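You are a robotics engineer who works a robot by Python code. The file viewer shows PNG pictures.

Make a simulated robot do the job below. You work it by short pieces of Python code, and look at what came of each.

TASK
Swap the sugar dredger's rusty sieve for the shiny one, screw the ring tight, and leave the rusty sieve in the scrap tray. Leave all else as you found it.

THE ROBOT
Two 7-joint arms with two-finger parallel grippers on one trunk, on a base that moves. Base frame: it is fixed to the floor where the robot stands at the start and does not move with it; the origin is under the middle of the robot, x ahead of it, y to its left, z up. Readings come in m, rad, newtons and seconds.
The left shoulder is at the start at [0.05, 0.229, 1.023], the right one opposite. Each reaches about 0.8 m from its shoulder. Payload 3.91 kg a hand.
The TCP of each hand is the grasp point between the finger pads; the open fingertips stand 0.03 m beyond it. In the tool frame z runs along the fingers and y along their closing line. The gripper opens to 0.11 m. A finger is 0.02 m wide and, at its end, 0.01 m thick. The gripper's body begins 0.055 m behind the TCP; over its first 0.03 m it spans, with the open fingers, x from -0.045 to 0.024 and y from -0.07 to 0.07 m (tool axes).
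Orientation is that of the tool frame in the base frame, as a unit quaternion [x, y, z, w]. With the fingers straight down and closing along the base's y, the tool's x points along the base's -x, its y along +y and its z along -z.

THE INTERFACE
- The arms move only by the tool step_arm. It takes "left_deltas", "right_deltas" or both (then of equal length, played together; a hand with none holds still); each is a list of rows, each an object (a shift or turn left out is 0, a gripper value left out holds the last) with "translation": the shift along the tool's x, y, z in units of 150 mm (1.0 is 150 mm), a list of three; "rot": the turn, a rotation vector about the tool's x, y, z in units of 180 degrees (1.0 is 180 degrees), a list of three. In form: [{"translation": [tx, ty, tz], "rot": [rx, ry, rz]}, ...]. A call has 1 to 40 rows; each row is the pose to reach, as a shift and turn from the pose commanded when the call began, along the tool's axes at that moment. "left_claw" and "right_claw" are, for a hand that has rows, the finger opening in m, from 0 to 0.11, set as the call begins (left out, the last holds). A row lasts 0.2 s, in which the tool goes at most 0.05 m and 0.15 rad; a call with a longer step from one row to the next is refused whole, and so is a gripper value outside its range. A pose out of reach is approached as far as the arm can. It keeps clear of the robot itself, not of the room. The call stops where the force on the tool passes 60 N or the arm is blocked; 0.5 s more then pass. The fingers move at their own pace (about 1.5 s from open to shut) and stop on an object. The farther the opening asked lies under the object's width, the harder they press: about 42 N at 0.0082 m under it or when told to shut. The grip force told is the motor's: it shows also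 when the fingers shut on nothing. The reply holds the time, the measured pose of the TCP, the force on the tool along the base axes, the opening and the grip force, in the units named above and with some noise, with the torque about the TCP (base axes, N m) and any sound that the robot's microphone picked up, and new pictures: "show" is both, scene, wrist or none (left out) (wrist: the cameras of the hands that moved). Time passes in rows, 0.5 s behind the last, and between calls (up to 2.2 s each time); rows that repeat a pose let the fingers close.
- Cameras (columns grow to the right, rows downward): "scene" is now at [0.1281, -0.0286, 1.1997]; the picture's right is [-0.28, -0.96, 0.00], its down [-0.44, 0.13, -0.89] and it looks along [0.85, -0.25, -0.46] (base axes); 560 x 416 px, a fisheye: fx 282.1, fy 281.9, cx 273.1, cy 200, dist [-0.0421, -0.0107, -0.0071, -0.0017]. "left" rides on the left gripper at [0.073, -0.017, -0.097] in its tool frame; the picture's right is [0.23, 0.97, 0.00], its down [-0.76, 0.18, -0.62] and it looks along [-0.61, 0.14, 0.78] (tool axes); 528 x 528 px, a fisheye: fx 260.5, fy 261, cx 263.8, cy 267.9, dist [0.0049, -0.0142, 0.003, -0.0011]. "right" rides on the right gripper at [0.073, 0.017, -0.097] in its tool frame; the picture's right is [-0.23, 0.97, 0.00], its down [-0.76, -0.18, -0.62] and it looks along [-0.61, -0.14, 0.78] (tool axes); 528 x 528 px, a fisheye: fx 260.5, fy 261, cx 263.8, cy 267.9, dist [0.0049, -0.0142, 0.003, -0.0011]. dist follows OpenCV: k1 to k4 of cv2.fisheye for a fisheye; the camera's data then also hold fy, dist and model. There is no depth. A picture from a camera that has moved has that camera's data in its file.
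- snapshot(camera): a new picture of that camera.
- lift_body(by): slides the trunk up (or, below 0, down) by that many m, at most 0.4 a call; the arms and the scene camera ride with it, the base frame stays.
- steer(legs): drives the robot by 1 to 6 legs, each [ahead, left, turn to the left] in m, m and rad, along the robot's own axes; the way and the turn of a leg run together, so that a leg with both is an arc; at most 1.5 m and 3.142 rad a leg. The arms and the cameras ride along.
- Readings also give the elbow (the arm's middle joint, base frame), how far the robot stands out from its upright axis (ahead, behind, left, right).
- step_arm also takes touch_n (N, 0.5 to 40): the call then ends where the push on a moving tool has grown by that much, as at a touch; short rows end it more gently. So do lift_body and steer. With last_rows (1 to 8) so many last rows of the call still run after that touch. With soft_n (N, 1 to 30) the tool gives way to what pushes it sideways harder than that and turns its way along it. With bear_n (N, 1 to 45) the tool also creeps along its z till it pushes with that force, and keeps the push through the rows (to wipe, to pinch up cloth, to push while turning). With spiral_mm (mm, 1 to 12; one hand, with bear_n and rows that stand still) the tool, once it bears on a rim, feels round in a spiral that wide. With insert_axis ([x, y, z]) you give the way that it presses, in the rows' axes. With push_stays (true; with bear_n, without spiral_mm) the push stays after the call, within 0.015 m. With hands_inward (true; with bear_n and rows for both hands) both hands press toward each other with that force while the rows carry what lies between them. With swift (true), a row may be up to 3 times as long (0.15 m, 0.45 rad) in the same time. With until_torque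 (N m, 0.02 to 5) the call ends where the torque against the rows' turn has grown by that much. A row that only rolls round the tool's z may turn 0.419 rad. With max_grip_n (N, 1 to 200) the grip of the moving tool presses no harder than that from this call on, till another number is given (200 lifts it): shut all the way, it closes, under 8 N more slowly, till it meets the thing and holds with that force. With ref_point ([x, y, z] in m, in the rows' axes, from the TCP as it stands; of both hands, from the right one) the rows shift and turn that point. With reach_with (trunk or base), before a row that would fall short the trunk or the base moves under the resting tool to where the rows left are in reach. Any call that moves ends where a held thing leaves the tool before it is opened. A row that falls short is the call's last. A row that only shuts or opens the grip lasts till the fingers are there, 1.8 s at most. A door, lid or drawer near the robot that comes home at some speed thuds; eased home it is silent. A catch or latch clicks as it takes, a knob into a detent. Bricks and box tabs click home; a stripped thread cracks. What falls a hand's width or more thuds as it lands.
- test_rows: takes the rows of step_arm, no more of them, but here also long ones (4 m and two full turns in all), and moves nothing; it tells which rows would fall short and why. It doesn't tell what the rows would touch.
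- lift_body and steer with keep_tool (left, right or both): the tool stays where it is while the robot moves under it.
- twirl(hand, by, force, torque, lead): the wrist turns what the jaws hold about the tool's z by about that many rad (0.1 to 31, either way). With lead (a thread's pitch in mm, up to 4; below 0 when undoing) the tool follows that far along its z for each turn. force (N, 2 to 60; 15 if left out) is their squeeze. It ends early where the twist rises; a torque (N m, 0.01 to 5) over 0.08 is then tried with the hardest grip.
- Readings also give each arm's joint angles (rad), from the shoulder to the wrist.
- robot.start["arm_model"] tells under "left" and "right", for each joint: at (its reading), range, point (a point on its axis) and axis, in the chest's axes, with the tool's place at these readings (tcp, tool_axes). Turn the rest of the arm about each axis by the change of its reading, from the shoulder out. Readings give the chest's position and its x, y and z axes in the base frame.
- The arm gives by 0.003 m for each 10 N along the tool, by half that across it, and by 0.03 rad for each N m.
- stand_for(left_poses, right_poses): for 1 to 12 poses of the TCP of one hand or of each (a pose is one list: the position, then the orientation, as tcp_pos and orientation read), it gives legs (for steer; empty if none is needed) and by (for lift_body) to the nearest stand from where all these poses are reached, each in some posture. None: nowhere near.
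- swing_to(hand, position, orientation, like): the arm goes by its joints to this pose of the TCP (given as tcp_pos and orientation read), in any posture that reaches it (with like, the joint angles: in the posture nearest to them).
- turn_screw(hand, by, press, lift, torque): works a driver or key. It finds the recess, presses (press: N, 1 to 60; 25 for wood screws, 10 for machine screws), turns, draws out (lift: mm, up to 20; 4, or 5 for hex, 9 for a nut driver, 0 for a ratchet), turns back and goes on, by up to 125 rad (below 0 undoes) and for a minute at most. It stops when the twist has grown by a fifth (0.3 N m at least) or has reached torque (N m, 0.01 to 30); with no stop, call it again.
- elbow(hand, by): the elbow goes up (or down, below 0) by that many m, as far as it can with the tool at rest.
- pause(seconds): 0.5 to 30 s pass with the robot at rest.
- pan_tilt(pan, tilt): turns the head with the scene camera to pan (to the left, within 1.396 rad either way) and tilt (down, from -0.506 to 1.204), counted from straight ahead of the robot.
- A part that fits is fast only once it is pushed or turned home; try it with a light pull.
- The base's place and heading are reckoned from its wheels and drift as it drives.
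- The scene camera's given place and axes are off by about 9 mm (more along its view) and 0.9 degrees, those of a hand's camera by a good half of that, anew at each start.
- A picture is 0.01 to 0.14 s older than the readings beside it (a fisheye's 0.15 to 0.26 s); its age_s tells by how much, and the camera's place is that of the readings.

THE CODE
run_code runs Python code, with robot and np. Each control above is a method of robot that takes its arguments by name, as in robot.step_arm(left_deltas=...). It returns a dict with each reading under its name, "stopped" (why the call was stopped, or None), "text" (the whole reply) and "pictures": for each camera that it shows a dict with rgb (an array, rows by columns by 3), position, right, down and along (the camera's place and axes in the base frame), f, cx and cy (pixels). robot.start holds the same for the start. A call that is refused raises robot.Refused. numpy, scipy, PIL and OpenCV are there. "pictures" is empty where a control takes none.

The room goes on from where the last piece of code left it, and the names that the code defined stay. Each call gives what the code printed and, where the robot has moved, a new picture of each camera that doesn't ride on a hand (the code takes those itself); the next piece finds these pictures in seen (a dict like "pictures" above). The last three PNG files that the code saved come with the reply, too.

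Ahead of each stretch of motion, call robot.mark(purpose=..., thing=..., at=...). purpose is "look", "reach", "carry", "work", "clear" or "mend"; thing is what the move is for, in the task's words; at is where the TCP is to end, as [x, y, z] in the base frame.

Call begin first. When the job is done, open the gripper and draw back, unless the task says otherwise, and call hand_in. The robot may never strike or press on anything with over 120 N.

Request:
begin()

```text
The code runs in /workdir/runs/start0.
t: 0.0
left_tcp_pos: [0.408, 0.0839, 1.1366]
left_orientation: [0.0, 1.0, 0.0, -0.001]
left_contact_force: [1.5, -0.7, -0.4]
left_wrist_torque: [0.02, -0.01, 0.0]
left_gripper_width: 0.11
left_grip_force: 0.0
left_joint angles: [2.162, 0.38, -1.401, 1.405, -1.045, 2.011, -1.95]
left_elbow: [0.2909, 0.3273, 1.1914]
right_tcp_pos: [0.3896, -0.2874, 1.1616]
right_orientation: [0.0, 1.0, 0.001, 0.001]
right_contact_force: [-0.3, -0.1, -0.2]
right_wrist_torque: [-0.05, -0.01, -0.03]
right_gripper_width: 0.1101
right_grip_force: 0.0
right_joint angles: [-0.281, 2.454, 0.74, 1.497, -0.721, 1.834, -2.63]
right_elbow: [0.1338, -0.4174, 1.255]
trunk travel left (down, up): [-0.243, 0.26]
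robot x, y, heading: [0.0018, -0.0006, 0.002]
stands out: [0.453, 0.295, 0.393, 0.49]
chest position: [-0.0001, -0.0002, 1.0235]
chest axes: [[1.0, 0.0, 0.0], [0.0, 1.0, 0.0], [0.0, 0.0, 1.0]]
head pan, tilt: [-0.283, 0.476]
at 0 s; pictures: scene
```

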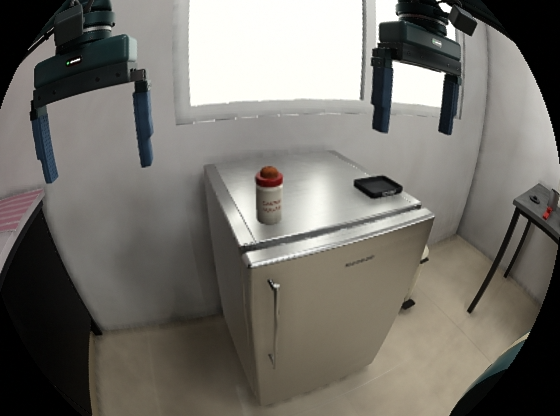

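```python
from PIL import Image
import cv2, json
print(robot.start.keys())
for k,v in robot.start.items():
    if k not in('pictures','text'): print(k,v)
P={}
for c in ['scene','left','right']:
    r=robot.snapshot(camera=c)
    p=r['pictures'][c]; P[c]=p
    print({k:v for k,v in p.items() if k!='rgb'})
    im=Image.fromarray(p['rgb']); im.resize((im.width*2,im.height*2),Image.LANCZOS).save(f'{c}.png')
```

```text
dict_keys(['stopped', 'text', 't', 'left_tcp_pos', 'left_orientation', 'left_contact_force', 'left_wrist_torque', 'left_gripper_width', 'left_grip_force', 'left_joint angles', 'left_elbow', 'right_tcp_pos', 'right_orientation', 'right_contact_force', 'right_wrist_torque', 'right_gripper_width', 'right_grip_force', 'right_joint angles', 'right_elbow', 'trunk travel left (down, up)', 'robot x, y, heading', 'stands out', 'chest position', 'chest axes', 'head pan, tilt', 'pictures', 'arm_model'])
stopped None
t 0.0
left_tcp_pos [0.408, 0.0839, 1.1366]
left_orientation [0.0, 1.0, 0.0, -0.001]
left_contact_force [1.5, -0.7, -0.4]
left_wrist_torque [0.02, -0.01, 0.0]
left_gripper_width 0.11
left_grip_force 0.0
left_joint angles [2.162, 0.38, -1.401, 1.405, -1.045, 2.011, -1.95]
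left_elbow [0.2909, 0.3273, 1.1914]
right_tcp_pos [0.3896, -0.2874, 1.1616]
right_orientation [0.0, 1.0, 0.001, 0.001]
right_contact_force [-0.3, -0.1, -0.2]
right_wrist_torque [-0.05, -0.01, -0.03]
right_gripper_width 0.1101
right_grip_force 0.0
right_joint angles [-0.281, 2.454, 0.74, 1.497, -0.721, 1.834, -2.63]
right_elbow [0.1338, -0.4174, 1.255]
trunk travel left (down, up) [-0.243, 0.26]
robot x, y, heading [0.0018, -0.0006, 0.002]
stands out [0.453, 0.295, 0.393, 0.49]
chest position [-0.0001, -0.0002, 1.0235]
chest axes [[1.0, 0.0, 0.0], [0.0, 1.0, 0.0], [0.0, 0.0, 1.0]]
head pan, tilt [-0.283, 0.476]
arm_model {'left': {'at': [2.16211, 0.38135, -1.40115, 1.40534, -1.0458, 2.00992, -1.94918], 'range': [[-1.15192, 2.96706], [-0.40143, 2.56563], [-2.56563, 2.56563], [0.03491, 2.51327], [-2.86234, 2.86234], [-2.00713, 2.00713], [-3.00197, 3.00197]], 'point': [[0.05, 0.1646, 0.0], [0.05, 0.229, 0.0], [0.1217, 0.2636, 0.0481], [0.2931, 0.3261, 0.1673], [0.3397, 0.2557, 0.2172], [0.4079, 0.0841, 0.3039], [0.4079, 0.0841, 0.2489]], 'axis': [[0.0, -1.0, 0.0], [-0.5574, 0.0, 0.8302], [-0.7706, -0.3722, -0.5174], [0.6016, -0.1567, -0.7833], [-0.3345, 0.841, -0.4252], [0.9292, 0.3695, -0.0001], [0.0001, 0.0001, 1.0]], 'slides': [False, False, False, False, False, False, False], 'tcp': [0.4079, 0.0841, 0.1139], 'tool_axes': [[-1.0, 0.0, 0.0001], [0.0, 1.0, -0.0001], [-0.0001, -0.0001, -1.0]]}, 'right': {'at': [-0.2803, 2.45323, 0.7395, 1.49714, -0.72117, 1.83452, -2.63004], 'range': [[-1.15192, 2.96706], [-0.40143, 2.56563], [-2.56563, 2.56563], [0.03491, 2.51327], [-2.86234, 2.86234], [-2.00713, 2.00713], [-3.00197, 3.00197]], 'point': [[0.05, -0.1646, 0.0], [0.05, -0.229, 0.0], [0.0699, -0.2881, 0.069], [0.1328, -0.4155, 0.2342], [0.2166, -0.3836, 0.2738], [0.3884, -0.2873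, 0.327], [0.3884, -0.2872, 0.272]], 'axis': [[0.0, -1.0, 0.0], [-0.961, 0.0, 0.2766], [0.2136, -0.6352, 0.7422], [-0.5178, 0.5706, 0.6374], [0.8419, 0.4723, 0.2611], [-0.4893, 0.8721, 0.0], [0.0003, 0.0002, -1.0]], 'slides': [False, False, False, False, False, False, False], 'tcp': [0.3885, -0.2872, 0.137], 'tool_axes': [[-1.0, 0.0003, -0.0003], [0.0003, 1.0, 0.0002], [0.0003, 0.0002, -1.0]]}}
{'position': array([ 0.1281, -0.0286,  1.1997]), 'right': array([-0.2783, -0.9605,  0.    ]), 'down': array([-0.4405,  0.1276, -0.8886]), 'along': array([ 0.8535, -0.2473, -0.4586]), 'f': 282.1, 'cx': 273.1, 'cy': 200.0, 'fy': 281.9, 'dist': array([-0.0421, -0.0107, -0.0071, -0.0017]), 'model': 'fisheye', 'age_s': 0.245}
{'position': array([0.3351, 0.0675, 1.2332]), 'right': array([-0.2261,  0.9741, -0.0014]), 'down': array([0.762 , 0.1777, 0.6228]), 'along': array([ 0.6069,  0.1397, -0.7824]), 'f': 260.5, 'cx': 263.8, 'cy': 267.9, 'fy': 261.0, 'dist': array([ 0.0049, -0.0142,  0.003 , -0.0011]), 'model': 'fisheye', 'age_s': 0.213}
{'position': array([ 0.3153, -0.2705,  1.2569]), 'right': array([0.2277, 0.9738, 0.0012]), 'down': array([ 0.7613, -0.1789,  0.6232]), 'along': array([ 0.607 , -0.1409, -0.7821]), 'f': 260.5, 'cx': 263.8, 'cy': 267.9, 'fy': 261.0, 'dist': array([ 0.0049, -0.0142,  0.003 , -0.0011]), 'model': 'fisheye', 'age_s': 0.159}
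at 0 s; pictures: scene.png, left.png, right.png
```

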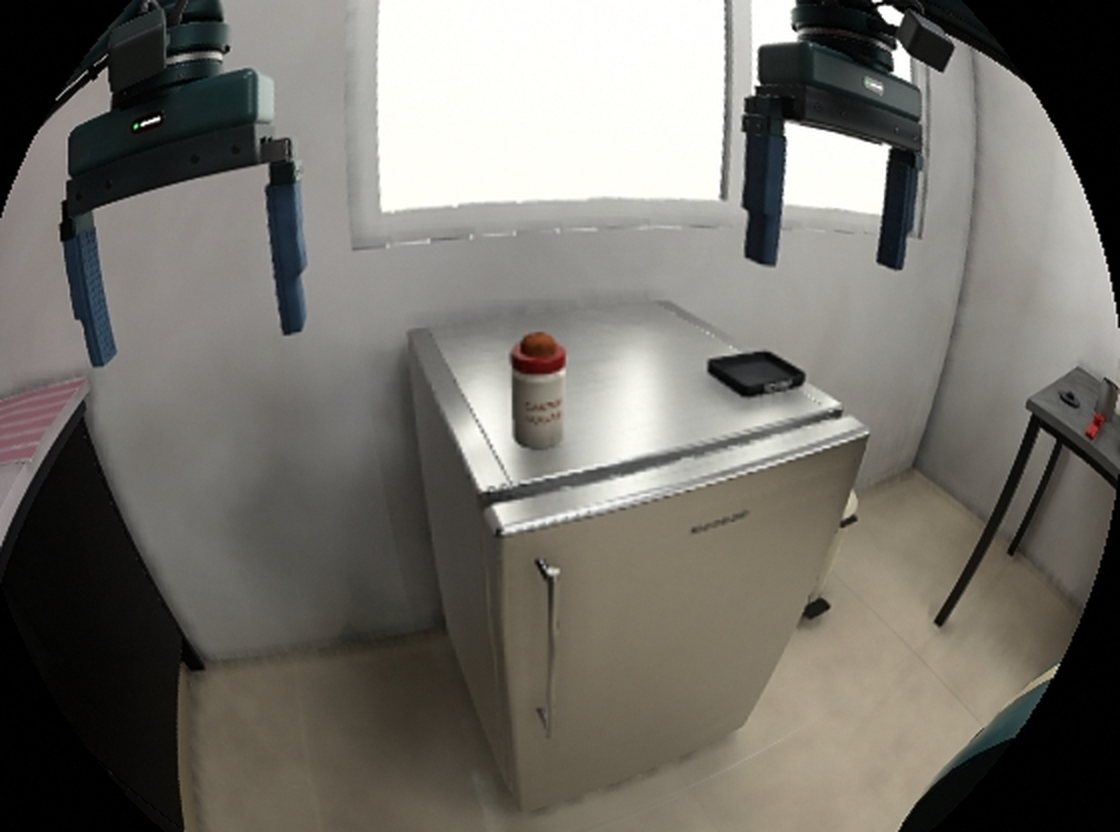

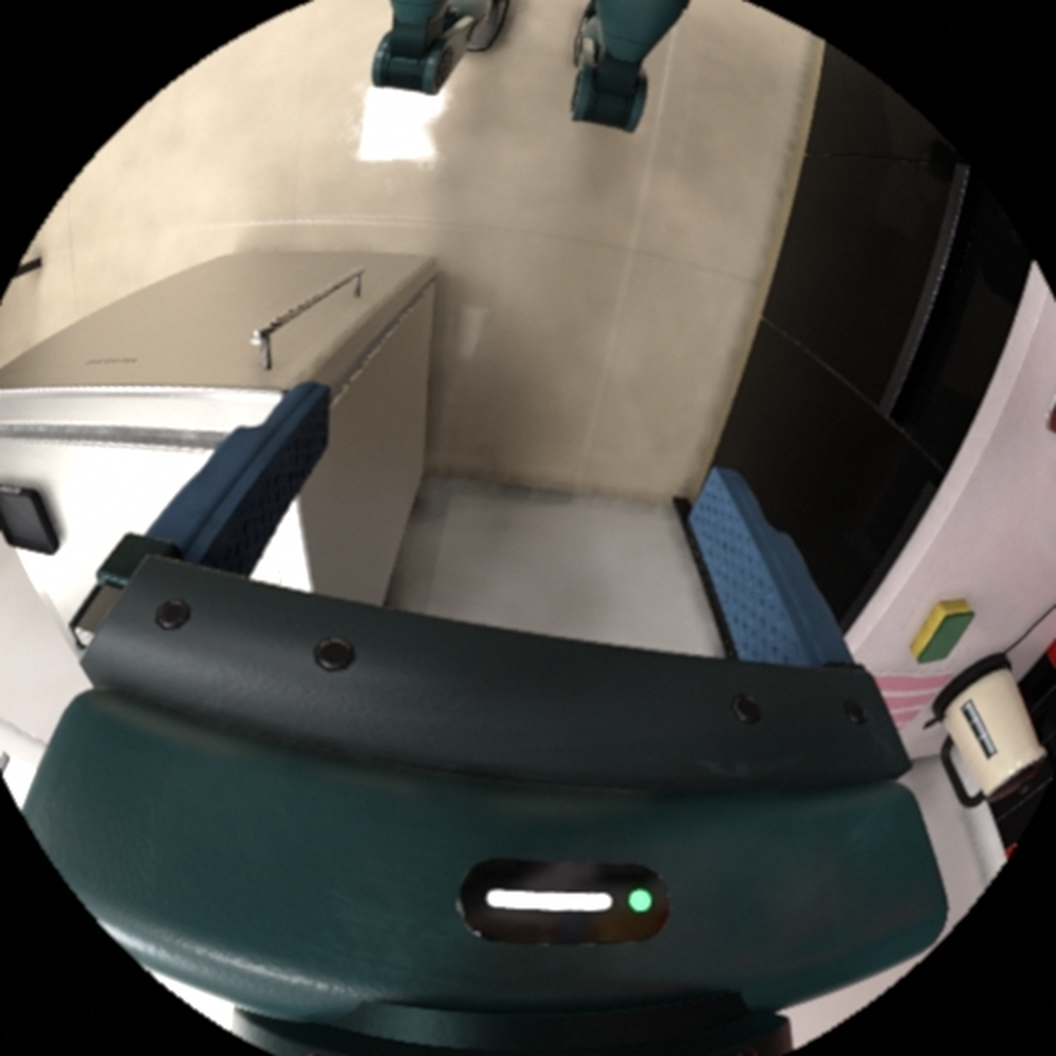

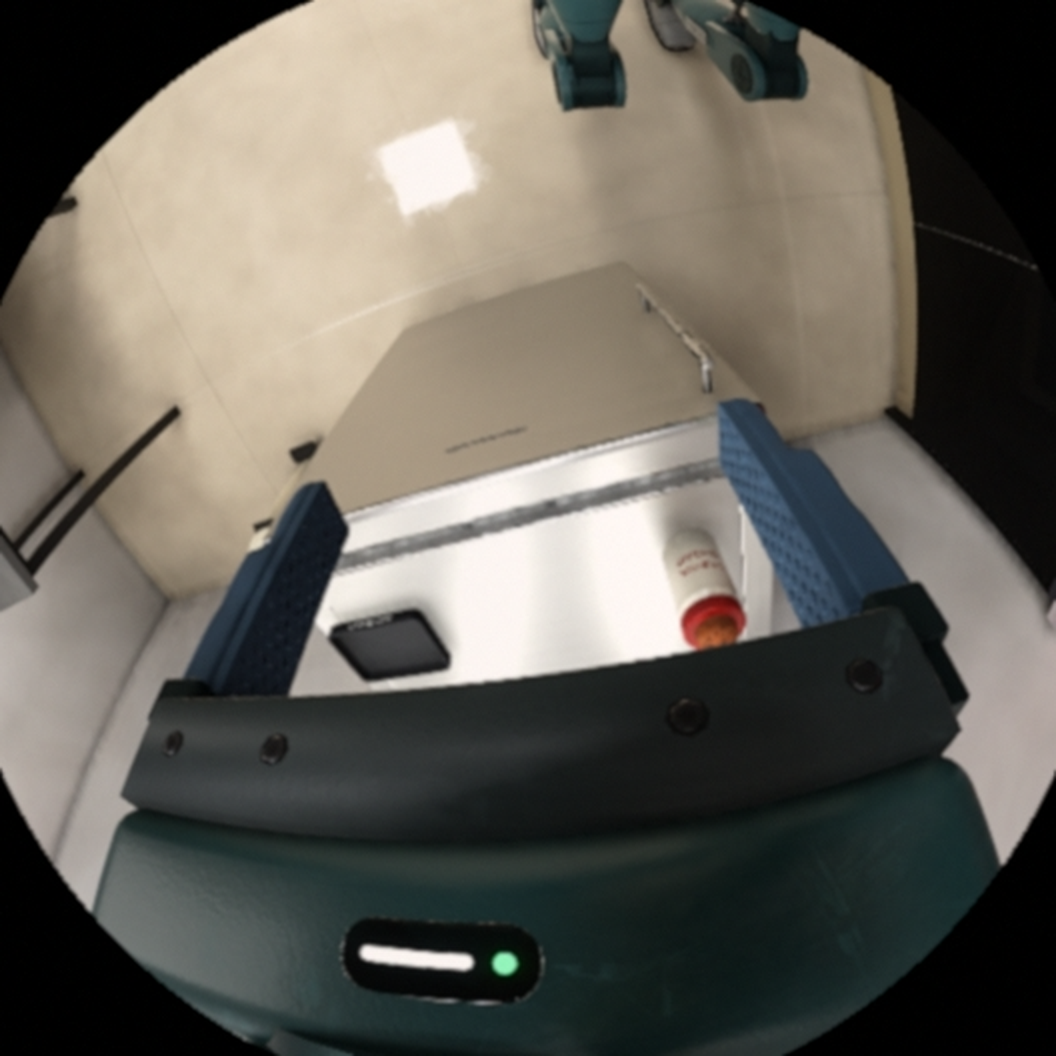

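```python
def crop(p,box,s,name):
    im=Image.fromarray(p['rgb'] if isinstance(p,dict) else p).crop(box)
    im.resize((im.width*s,im.height*s),Image.BICUBIC).save(name)
crop(P['scene'],(190,140,450,270),5,'a.png')
crop(P['scene'],(490,160,560,260),10,'b.png')
crop(P['left'],(400,100,528,480),3,'c.png')
```

```text
at 0 s; pictures: a.png, b.png, c.png
```

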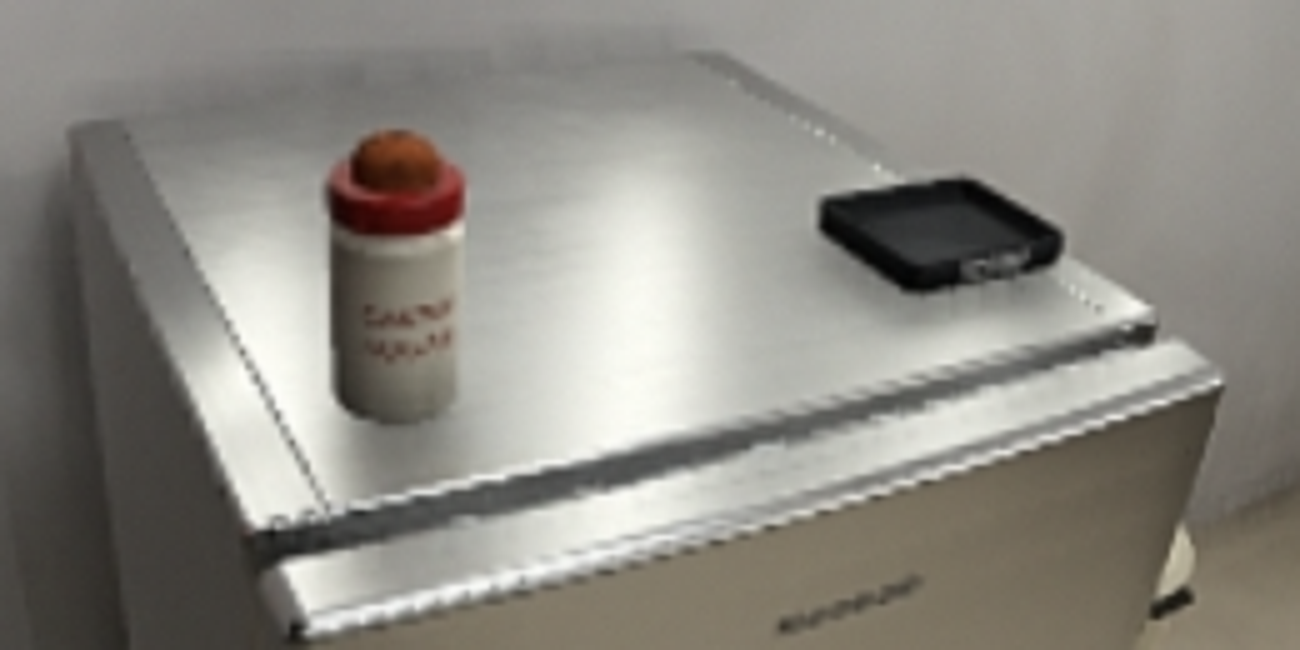

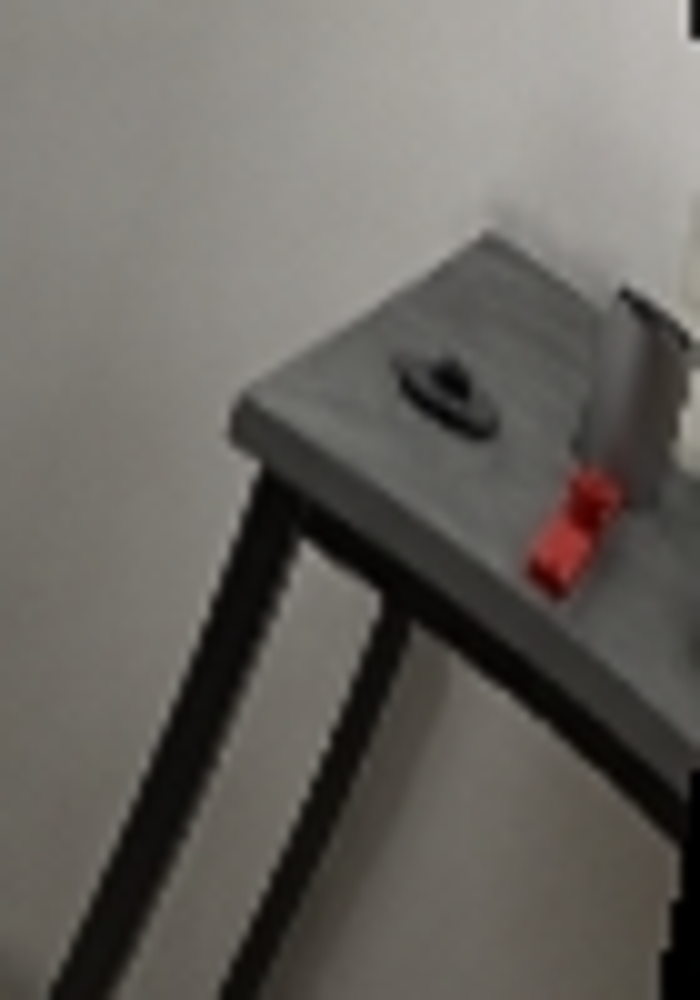

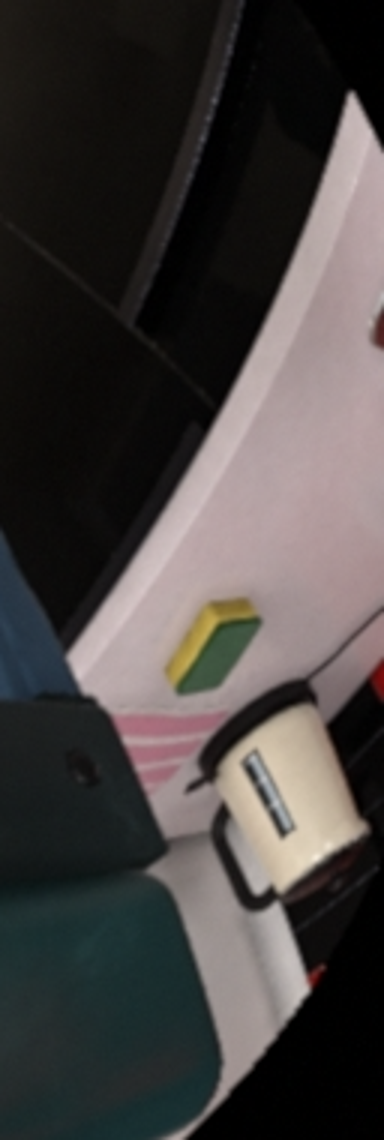

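```python
robot.mark(purpose="look",thing="shiny sieve",at=robot.start['right_tcp_pos'])
r=robot.pan_tilt(pan=-1.3,tilt=0.5)
print(r['text'])
P['s2']=r['pictures']['scene']
crop(P['s2'],(0,0,560,416),2,'a.png')
```

```text
t: 1.7
left_tcp_pos: [0.408, 0.0839, 1.1366]
left_orientation: [0.0, 1.0, 0.0, -0.001]
left_contact_force: [-0.2, -0.2, 0.4]
left_wrist_torque: [0.02, 0.02, -0.03]
left_gripper_width: 0.11
left_grip_force: 0.0
left_joint angles: [2.162, 0.38, -1.401, 1.405, -1.045, 2.011, -1.95]
left_elbow: [0.2909, 0.3273, 1.1914]
right_tcp_pos: [0.3896, -0.2874, 1.1616]
right_orientation: [0.0, 1.0, 0.001, 0.001]
right_contact_force: [0.2, 0.1, 0.4]
right_wrist_torque: [0.03, -0.01, 0.03]
right_gripper_width: 0.1101
right_grip_force: 0.0
right_joint angles: [-0.281, 2.454, 0.74, 1.497, -0.721, 1.834, -2.63]
right_elbow: [0.1338, -0.4174, 1.255]
trunk travel left (down, up): [-0.243, 0.26]
robot x, y, heading: [0.0018, -0.0006, 0.002]
stands out: [0.453, 0.295, 0.393, 0.49]
chest position: [-0.0001, -0.0002, 1.0235]
chest axes: [[1.0, 0.0, 0.0], [0.0, 1.0, 0.0], [0.0, 0.0, 1.0]]
head pan, tilt: [-1.302, 0.501]
at 2 s; pictures: scene, a.png
```

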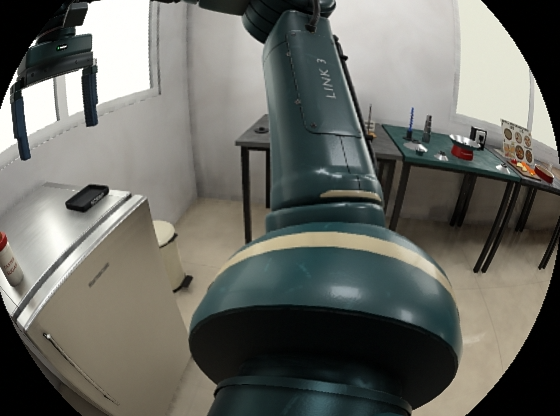

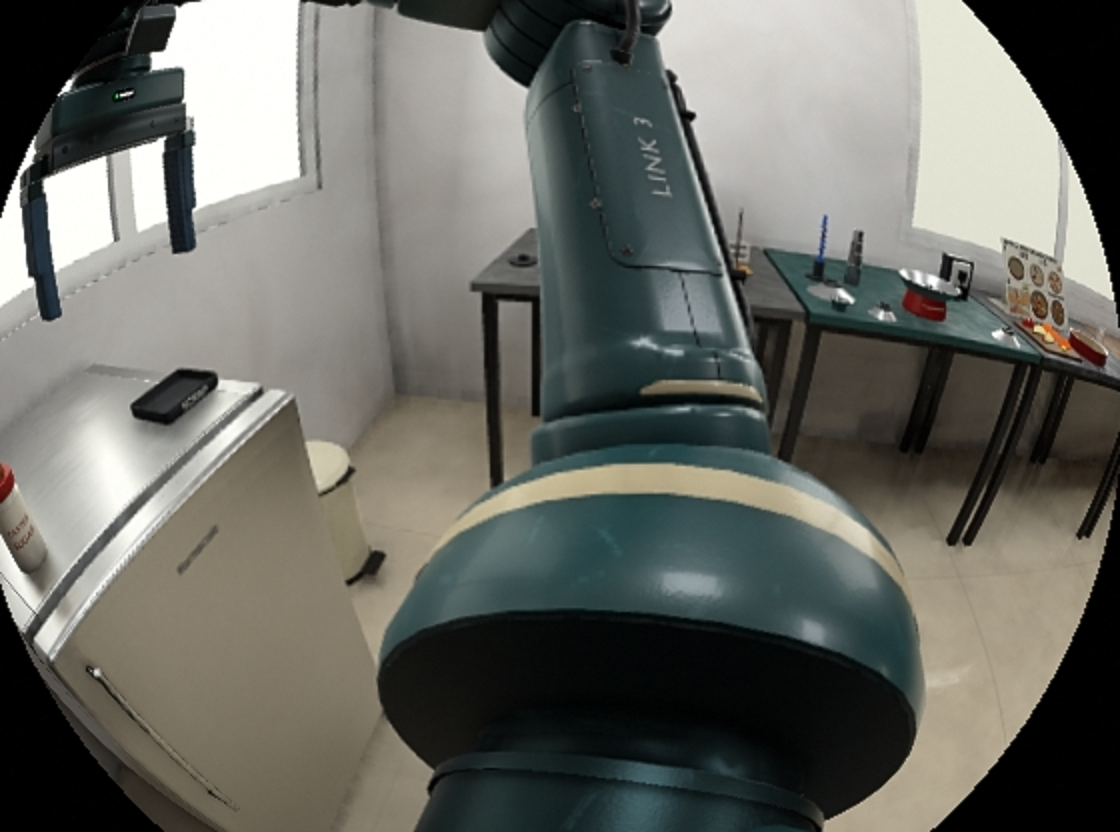

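```python
crop(P['s2'],(350,90,560,210),6,'a.png')
crop(P['s2'],(0,160,170,320),6,'b.png')
crop(P['right'],(140,220,400,360),5,'c.png')
```

```text
at 2 s; pictures: a.png, b.png, c.png
```

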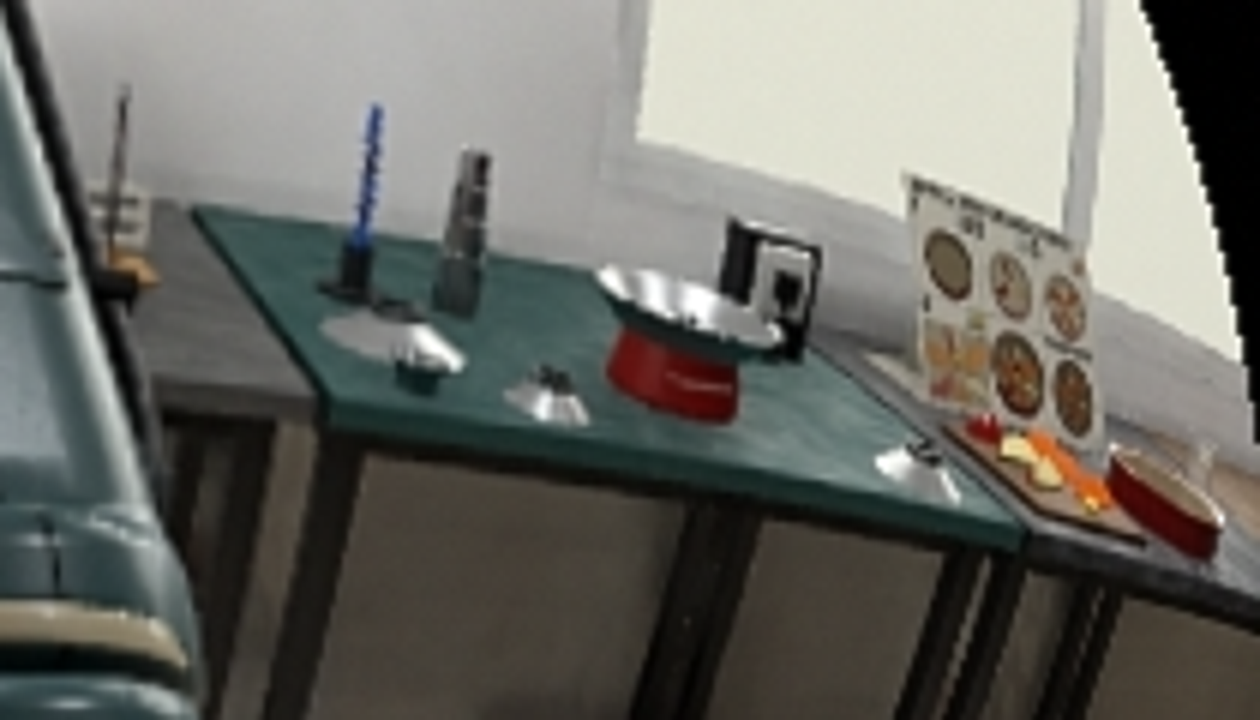

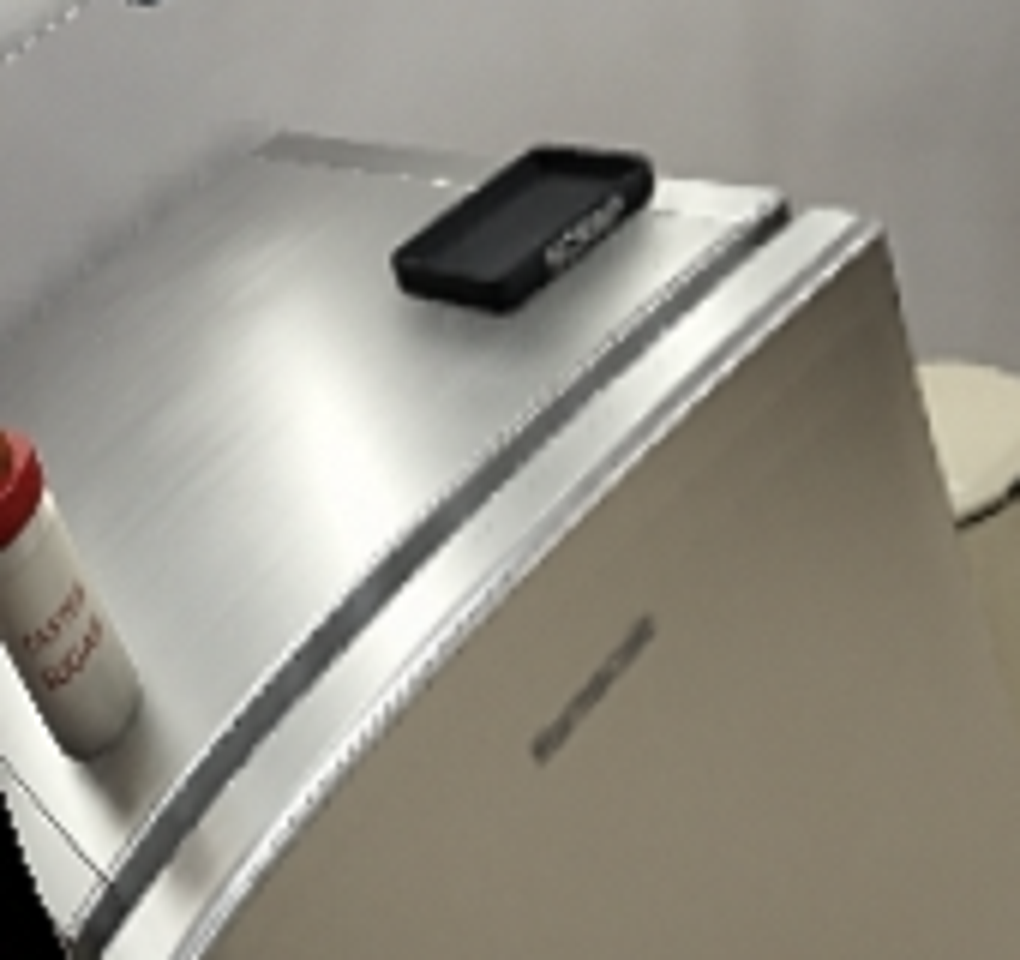

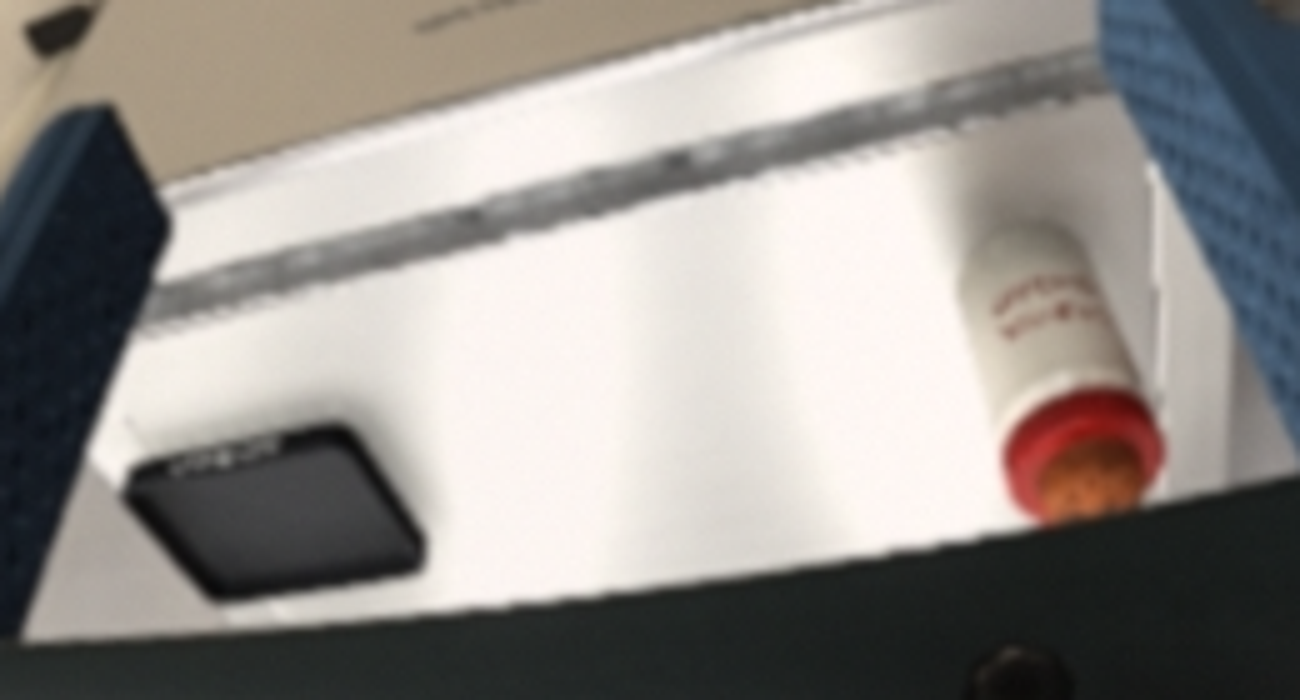

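```python
from scipy.spatial.transform import Rotation as Rot
def ray(p,u,v):
    K=np.array([[p['f'],0,p['cx']],[0,p['fy'],p['cy']],[0,0,1.]])
    x=(u-p['cx'])/p['f']; y=(v-p['cy'])/p['fy']; td=np.hypot(x,y); k=p['dist']; th=td
    for i in range(30):
        fv=th*(1+k[0]*th**2+k[1]*th**4+k[2]*th**6+k[3]*th**8)-td
        df=1+3*k[0]*th**2+5*k[1]*th**4+7*k[2]*th**6+9*k[3]*th**8
        th-=fv/df
    s=np.sin(th)/td if td>1e-9 else 1
    d=np.array(p['right'])*x*s+np.array(p['down'])*y*s+np.array(p['along'])*np.cos(th)
    return np.array(p['position']),d/np.linalg.norm(d)
def proj(p,X):
    X=np.atleast_2d(X)-np.array(p['position'])
    x=X@np.array(p['right']);y=X@np.array(p['down']);z=X@np.array(p['along'])
    r=np.hypot(x,y)+1e-12; th=np.arctan2(r,z);k=p['dist']
    td=th*(1+k[0]*th**2+k[1]*th**4+k[2]*th**6+k[3]*th**8)
    return np.stack([p['cx']+p['f']*td*x/r,p['cy']+p['fy']*td*y/r],1)
def onz(p,u,v,z):
    o,d=ray(p,u,v); return o+d*(z-o[2])/d[2]
def tri(obs):
    A=np.zeros((3,3));b=np.zeros(3);R=[]
    for p,u,v in obs:
        o,d=ray(p,u,v);M=np.eye(3)-np.outer(d,d);A+=M;b+=M@o;R.append((o,M))
    X=np.linalg.solve(A,b)
    return X,[float(np.linalg.norm(M@(X-o))) for o,M in R]
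np.set_printoptions(precision=4,suppress=True)
print(P['s2']['position'])
S=P['scene'];Rr=P['right']
print('ring top',tri([(S,190+395/5,140+183/5),(Rr,140+1088/5,220+470/5)]))
print('base front',tri([(S,190+395/5,140+421/5),(Rr,140+1015/5,220+220/5)]))
print('tray FL',tri([(S,190+910/5,140+268/5),(Rr,140+342/5,220+428/5),(P['s2'],500/6,160+287/6)]))
print('tray FR',tri([(S,190+1060/5,140+235/5),(Rr,140+130/5,220+480/5),(P['s2'],650/6,160+160/6)]))
print('tray BL',tri([(S,190+822/5,140+203/5),(Rr,140+422/5,220+565/5),(P['s2'],395/6,160+262/6)]))
print('tray BR',tri([(S,190+968/5,140+180/5),(Rr,140+215/5,220+598/5),(P['s2'],540/6,160+148/6)]))
for z in (0.82,0.85):
  print(z,[onz(S,190+u/5,140+v/5,z) for u,v in [(70,130),(700,52),(1155,310),(250,535),(295,635),(1222,380),(395,130),(395,421)]])
print(onz(S,260,405,0),onz(S,372,363,0))
```

```text
[ 0.0565 -0.0985  1.1972]
ring top (array([ 0.6914, -0.1822,  0.9575]), [5.5469396871850644e-05, 5.546939687187317e-05])
base front (array([ 0.6704, -0.1792,  0.8412]), [0.00470884208422529, 0.004708842084225156])
tray FL (array([ 0.6848, -0.4745,  0.8805]), [0.004000815042420539, 0.004649627081514013, 0.0030266988740103983])
tray FR (array([ 0.6871, -0.5855,  0.8884]), [0.003346712769238216, 0.0005299405836675824, 0.0036193178119630852])
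tray BL (array([ 0.785 , -0.4746,  0.8779]), [0.002493161624771213, 0.0029818284450883817, 0.0033819089766436643])
tray BR (array([ 0.7852, -0.588 ,  0.8837]), [0.0038319438854408907, 0.0020879616675933727, 0.003916357994409072])
0.82 [array([ 1.1946, -0.0515,  0.82  ]), array([ 1.244 , -0.6271,  0.82  ]), array([ 0.6879, -0.6895,  0.82  ]), array([ 0.6343, -0.0979,  0.82  ]), array([ 0.5615, -0.1029,  0.82  ]), array([ 0.5998, -0.6684,  0.82  ]), array([ 1.1141, -0.2978,  0.82  ]), array([ 0.7097, -0.1864,  0.82  ])]
0.85 [array([ 1.1103, -0.0497,  0.85  ]), array([ 1.1558, -0.5798,  0.85  ]), array([ 0.6436, -0.6373,  0.85  ]), array([ 0.5943, -0.0924,  0.85  ]), array([ 0.5273, -0.0971,  0.85  ]), array([ 0.5625, -0.6179,  0.85  ]), array([ 1.0362, -0.2765,  0.85  ]), array([ 0.6637, -0.1739,  0.85  ])]
[ 0.558  -0.0955  0.    ] [ 0.5923 -0.6565  0.    ]
at 2 s; pictures: none, as the robot has not moved
```

```python
robot.mark(purpose="look",thing="shiny sieve",at=robot.start['right_tcp_pos'])
r=robot.pan_tilt(pan=1.1,tilt=0.45)
P['s3']=r['pictures']['scene']
crop(P['s3'],(0,0,560,416),2,'a.png')
```

```text
at 4 s; pictures: scene, a.png
```

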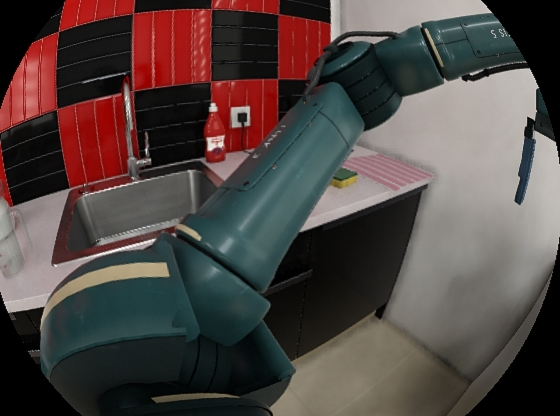

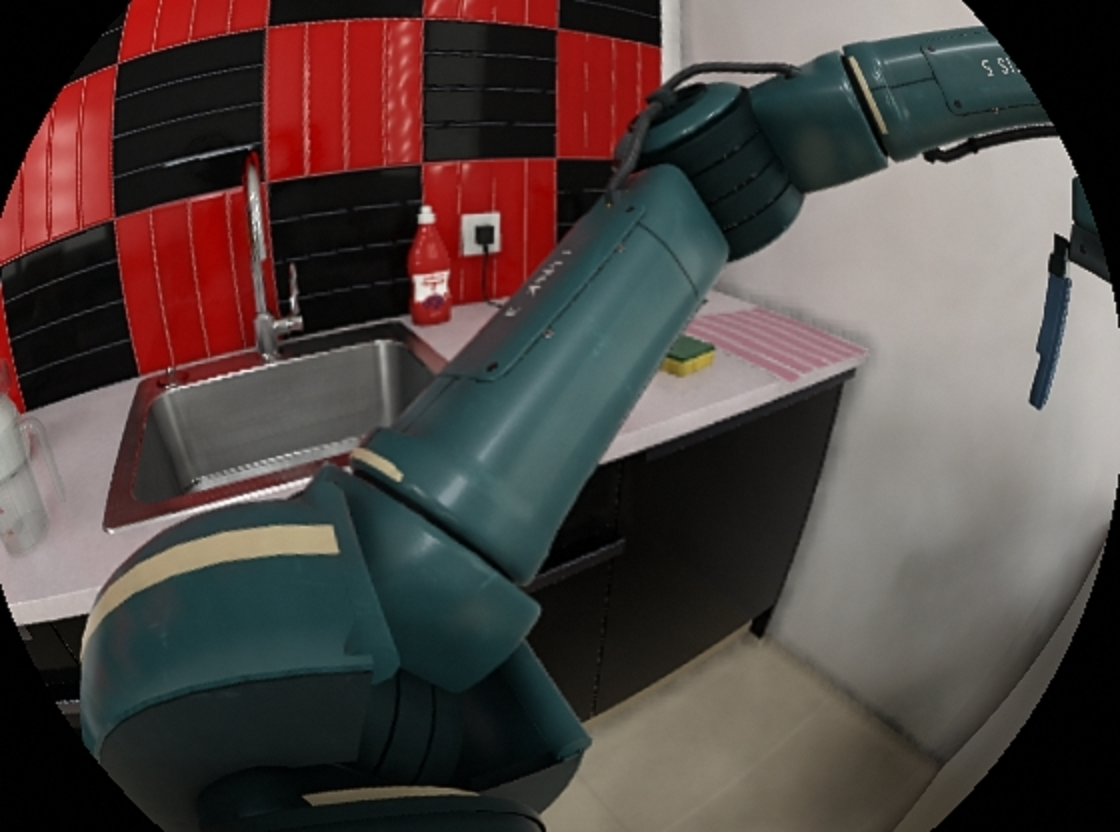

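```python
from PIL import ImageDraw
def over(p,pts,box,s,name,cols=None,r=2):
    im=Image.fromarray(p['rgb']).crop(box); im=im.resize((im.width*s,im.height*s),Image.BICUBIC)
    d=ImageDraw.Draw(im)
    uv=proj(p,np.array(pts))
    for i,(u,v) in enumerate(uv):
        x=(u+0.5-box[0])*s;y=(v+0.5-box[1])*s
        d.ellipse([x-r,y-r,x+r,y+r],fill=cols[i] if cols else (0,255,0))
    im.save(name)
pts=[[x,-0.0286+(x-0.128)*(-0.1536/0.5633),0.85] for x in np.arange(0.69,1.05,0.05)]
over(P['left'],pts,(0,150,200,350),5,'a.png',r=4)
over(P['right'],pts,(250,220,450,400),5,'b.png',r=4)
over(P['s2'],pts,(0,160,170,320),6,'c.png',r=4)
print(tri([(S,534.5,199.5),(P['s2'],261.5,130)]))
for z in (0.75,):
  print(onz(P['s2'],255,130,z),onz(P['s2'],268,130,z),onz(P['s2'],434,157,z),onz(P['s2'],448,159,z))
```

```text
(array([ 0.4988, -1.4714,  0.8189]), [0.007407464957018061, 0.007407464957017644])
[ 0.6298 -1.7458  0.75  ] [ 0.5497 -1.7652  0.75  ] [-0.4692 -1.6172  0.75  ] [-0.5682 -1.6299  0.75  ]
at 4 s; pictures: a.png, b.png, c.png
```

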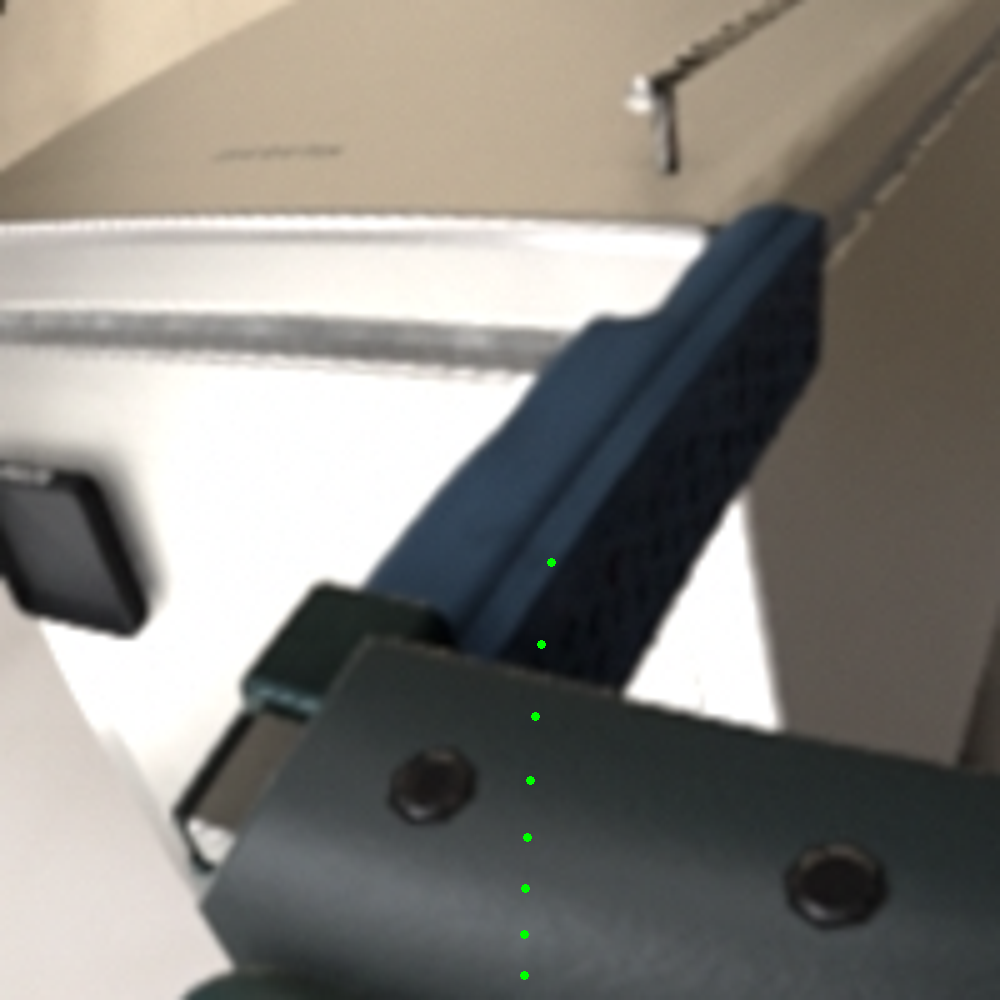

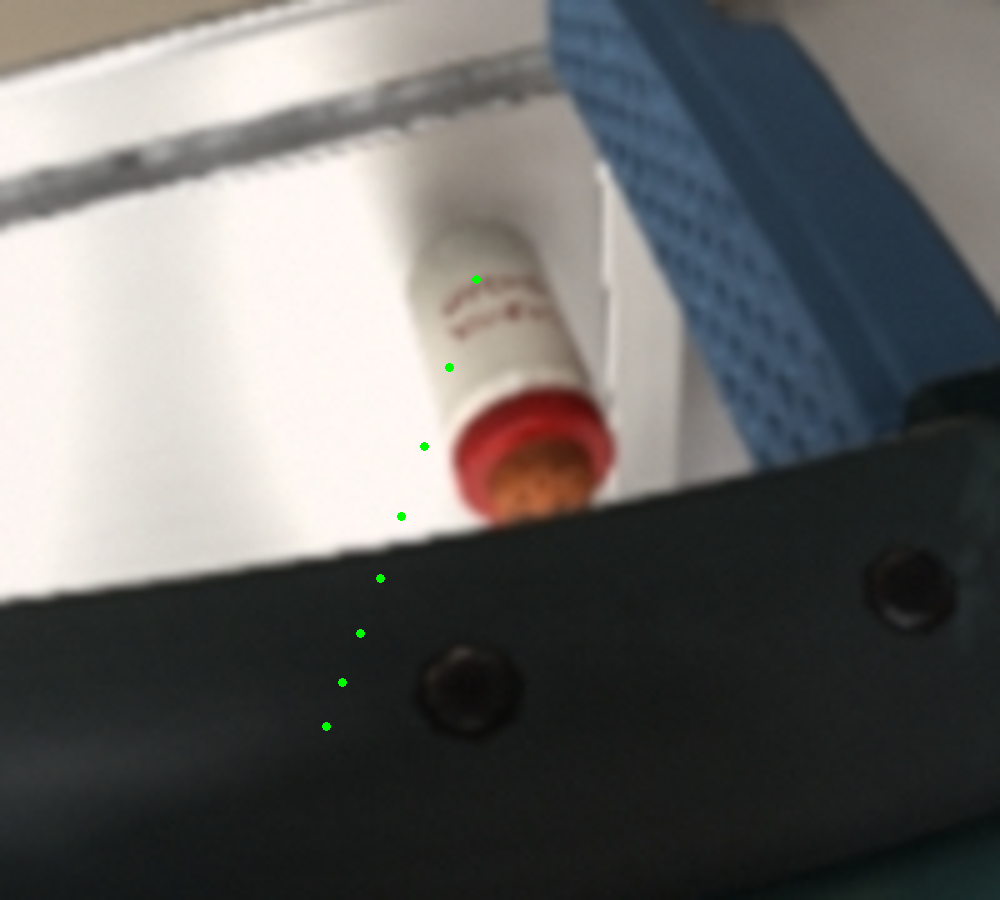

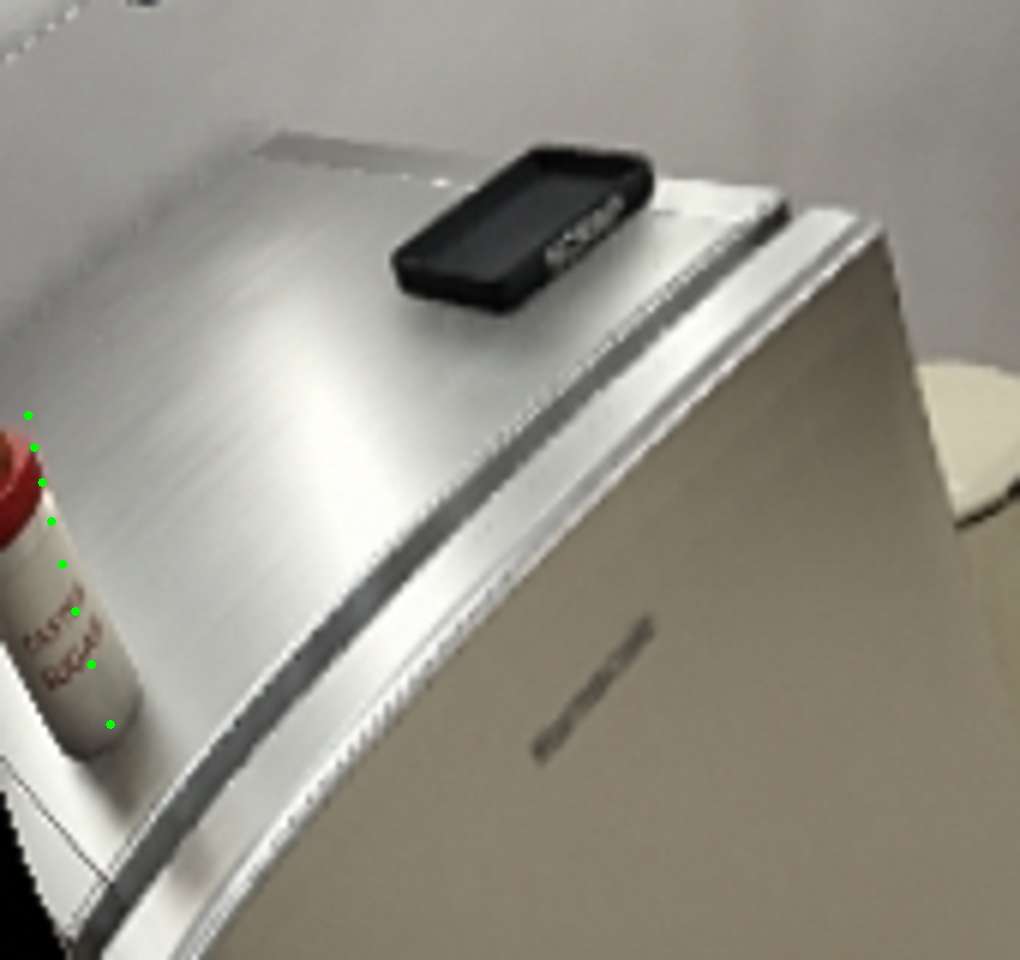

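```python
crop(P['s2'],(230,105,285,155),16,'a.png')
crop(P['s3'],(0,150,200,330),5,'b.png')
crop(P['s3'],(270,120,450,250),6,'c.png')
for u,v in [(433,178),(305,225),(5,305)]: print(onz(P['s3'],u,v,0.9))
print(onz(P['s3'],380,318,0))
for u,v in [(198,197),(248,243),(477,271),(541,268),(178,290)]: print(onz(P['s2'],u,v,0))
print(onz(S,470,312,0),onz(S,506,277,0),onz(S,458,234,0))
```

```text
[0.9371 0.555  0.9   ]
[0.3659 0.5126 0.9   ]
[-0.3175  0.4684  0.9   ]
[1.0498 0.6759 0.    ]
[ 1.3245 -2.0774  0.    ]
[ 0.6407 -1.5575  0.    ]
[-1.0754 -1.5646  0.    ]
[-1.9938 -1.6255  0.    ]
[ 0.8844 -0.9921  0.    ]
[ 0.5687 -1.4252  0.    ] [ 0.6147 -2.0416  0.    ] [ 1.2818 -2.0556  0.    ]
at 4 s; pictures: a.png, b.png, c.png
```

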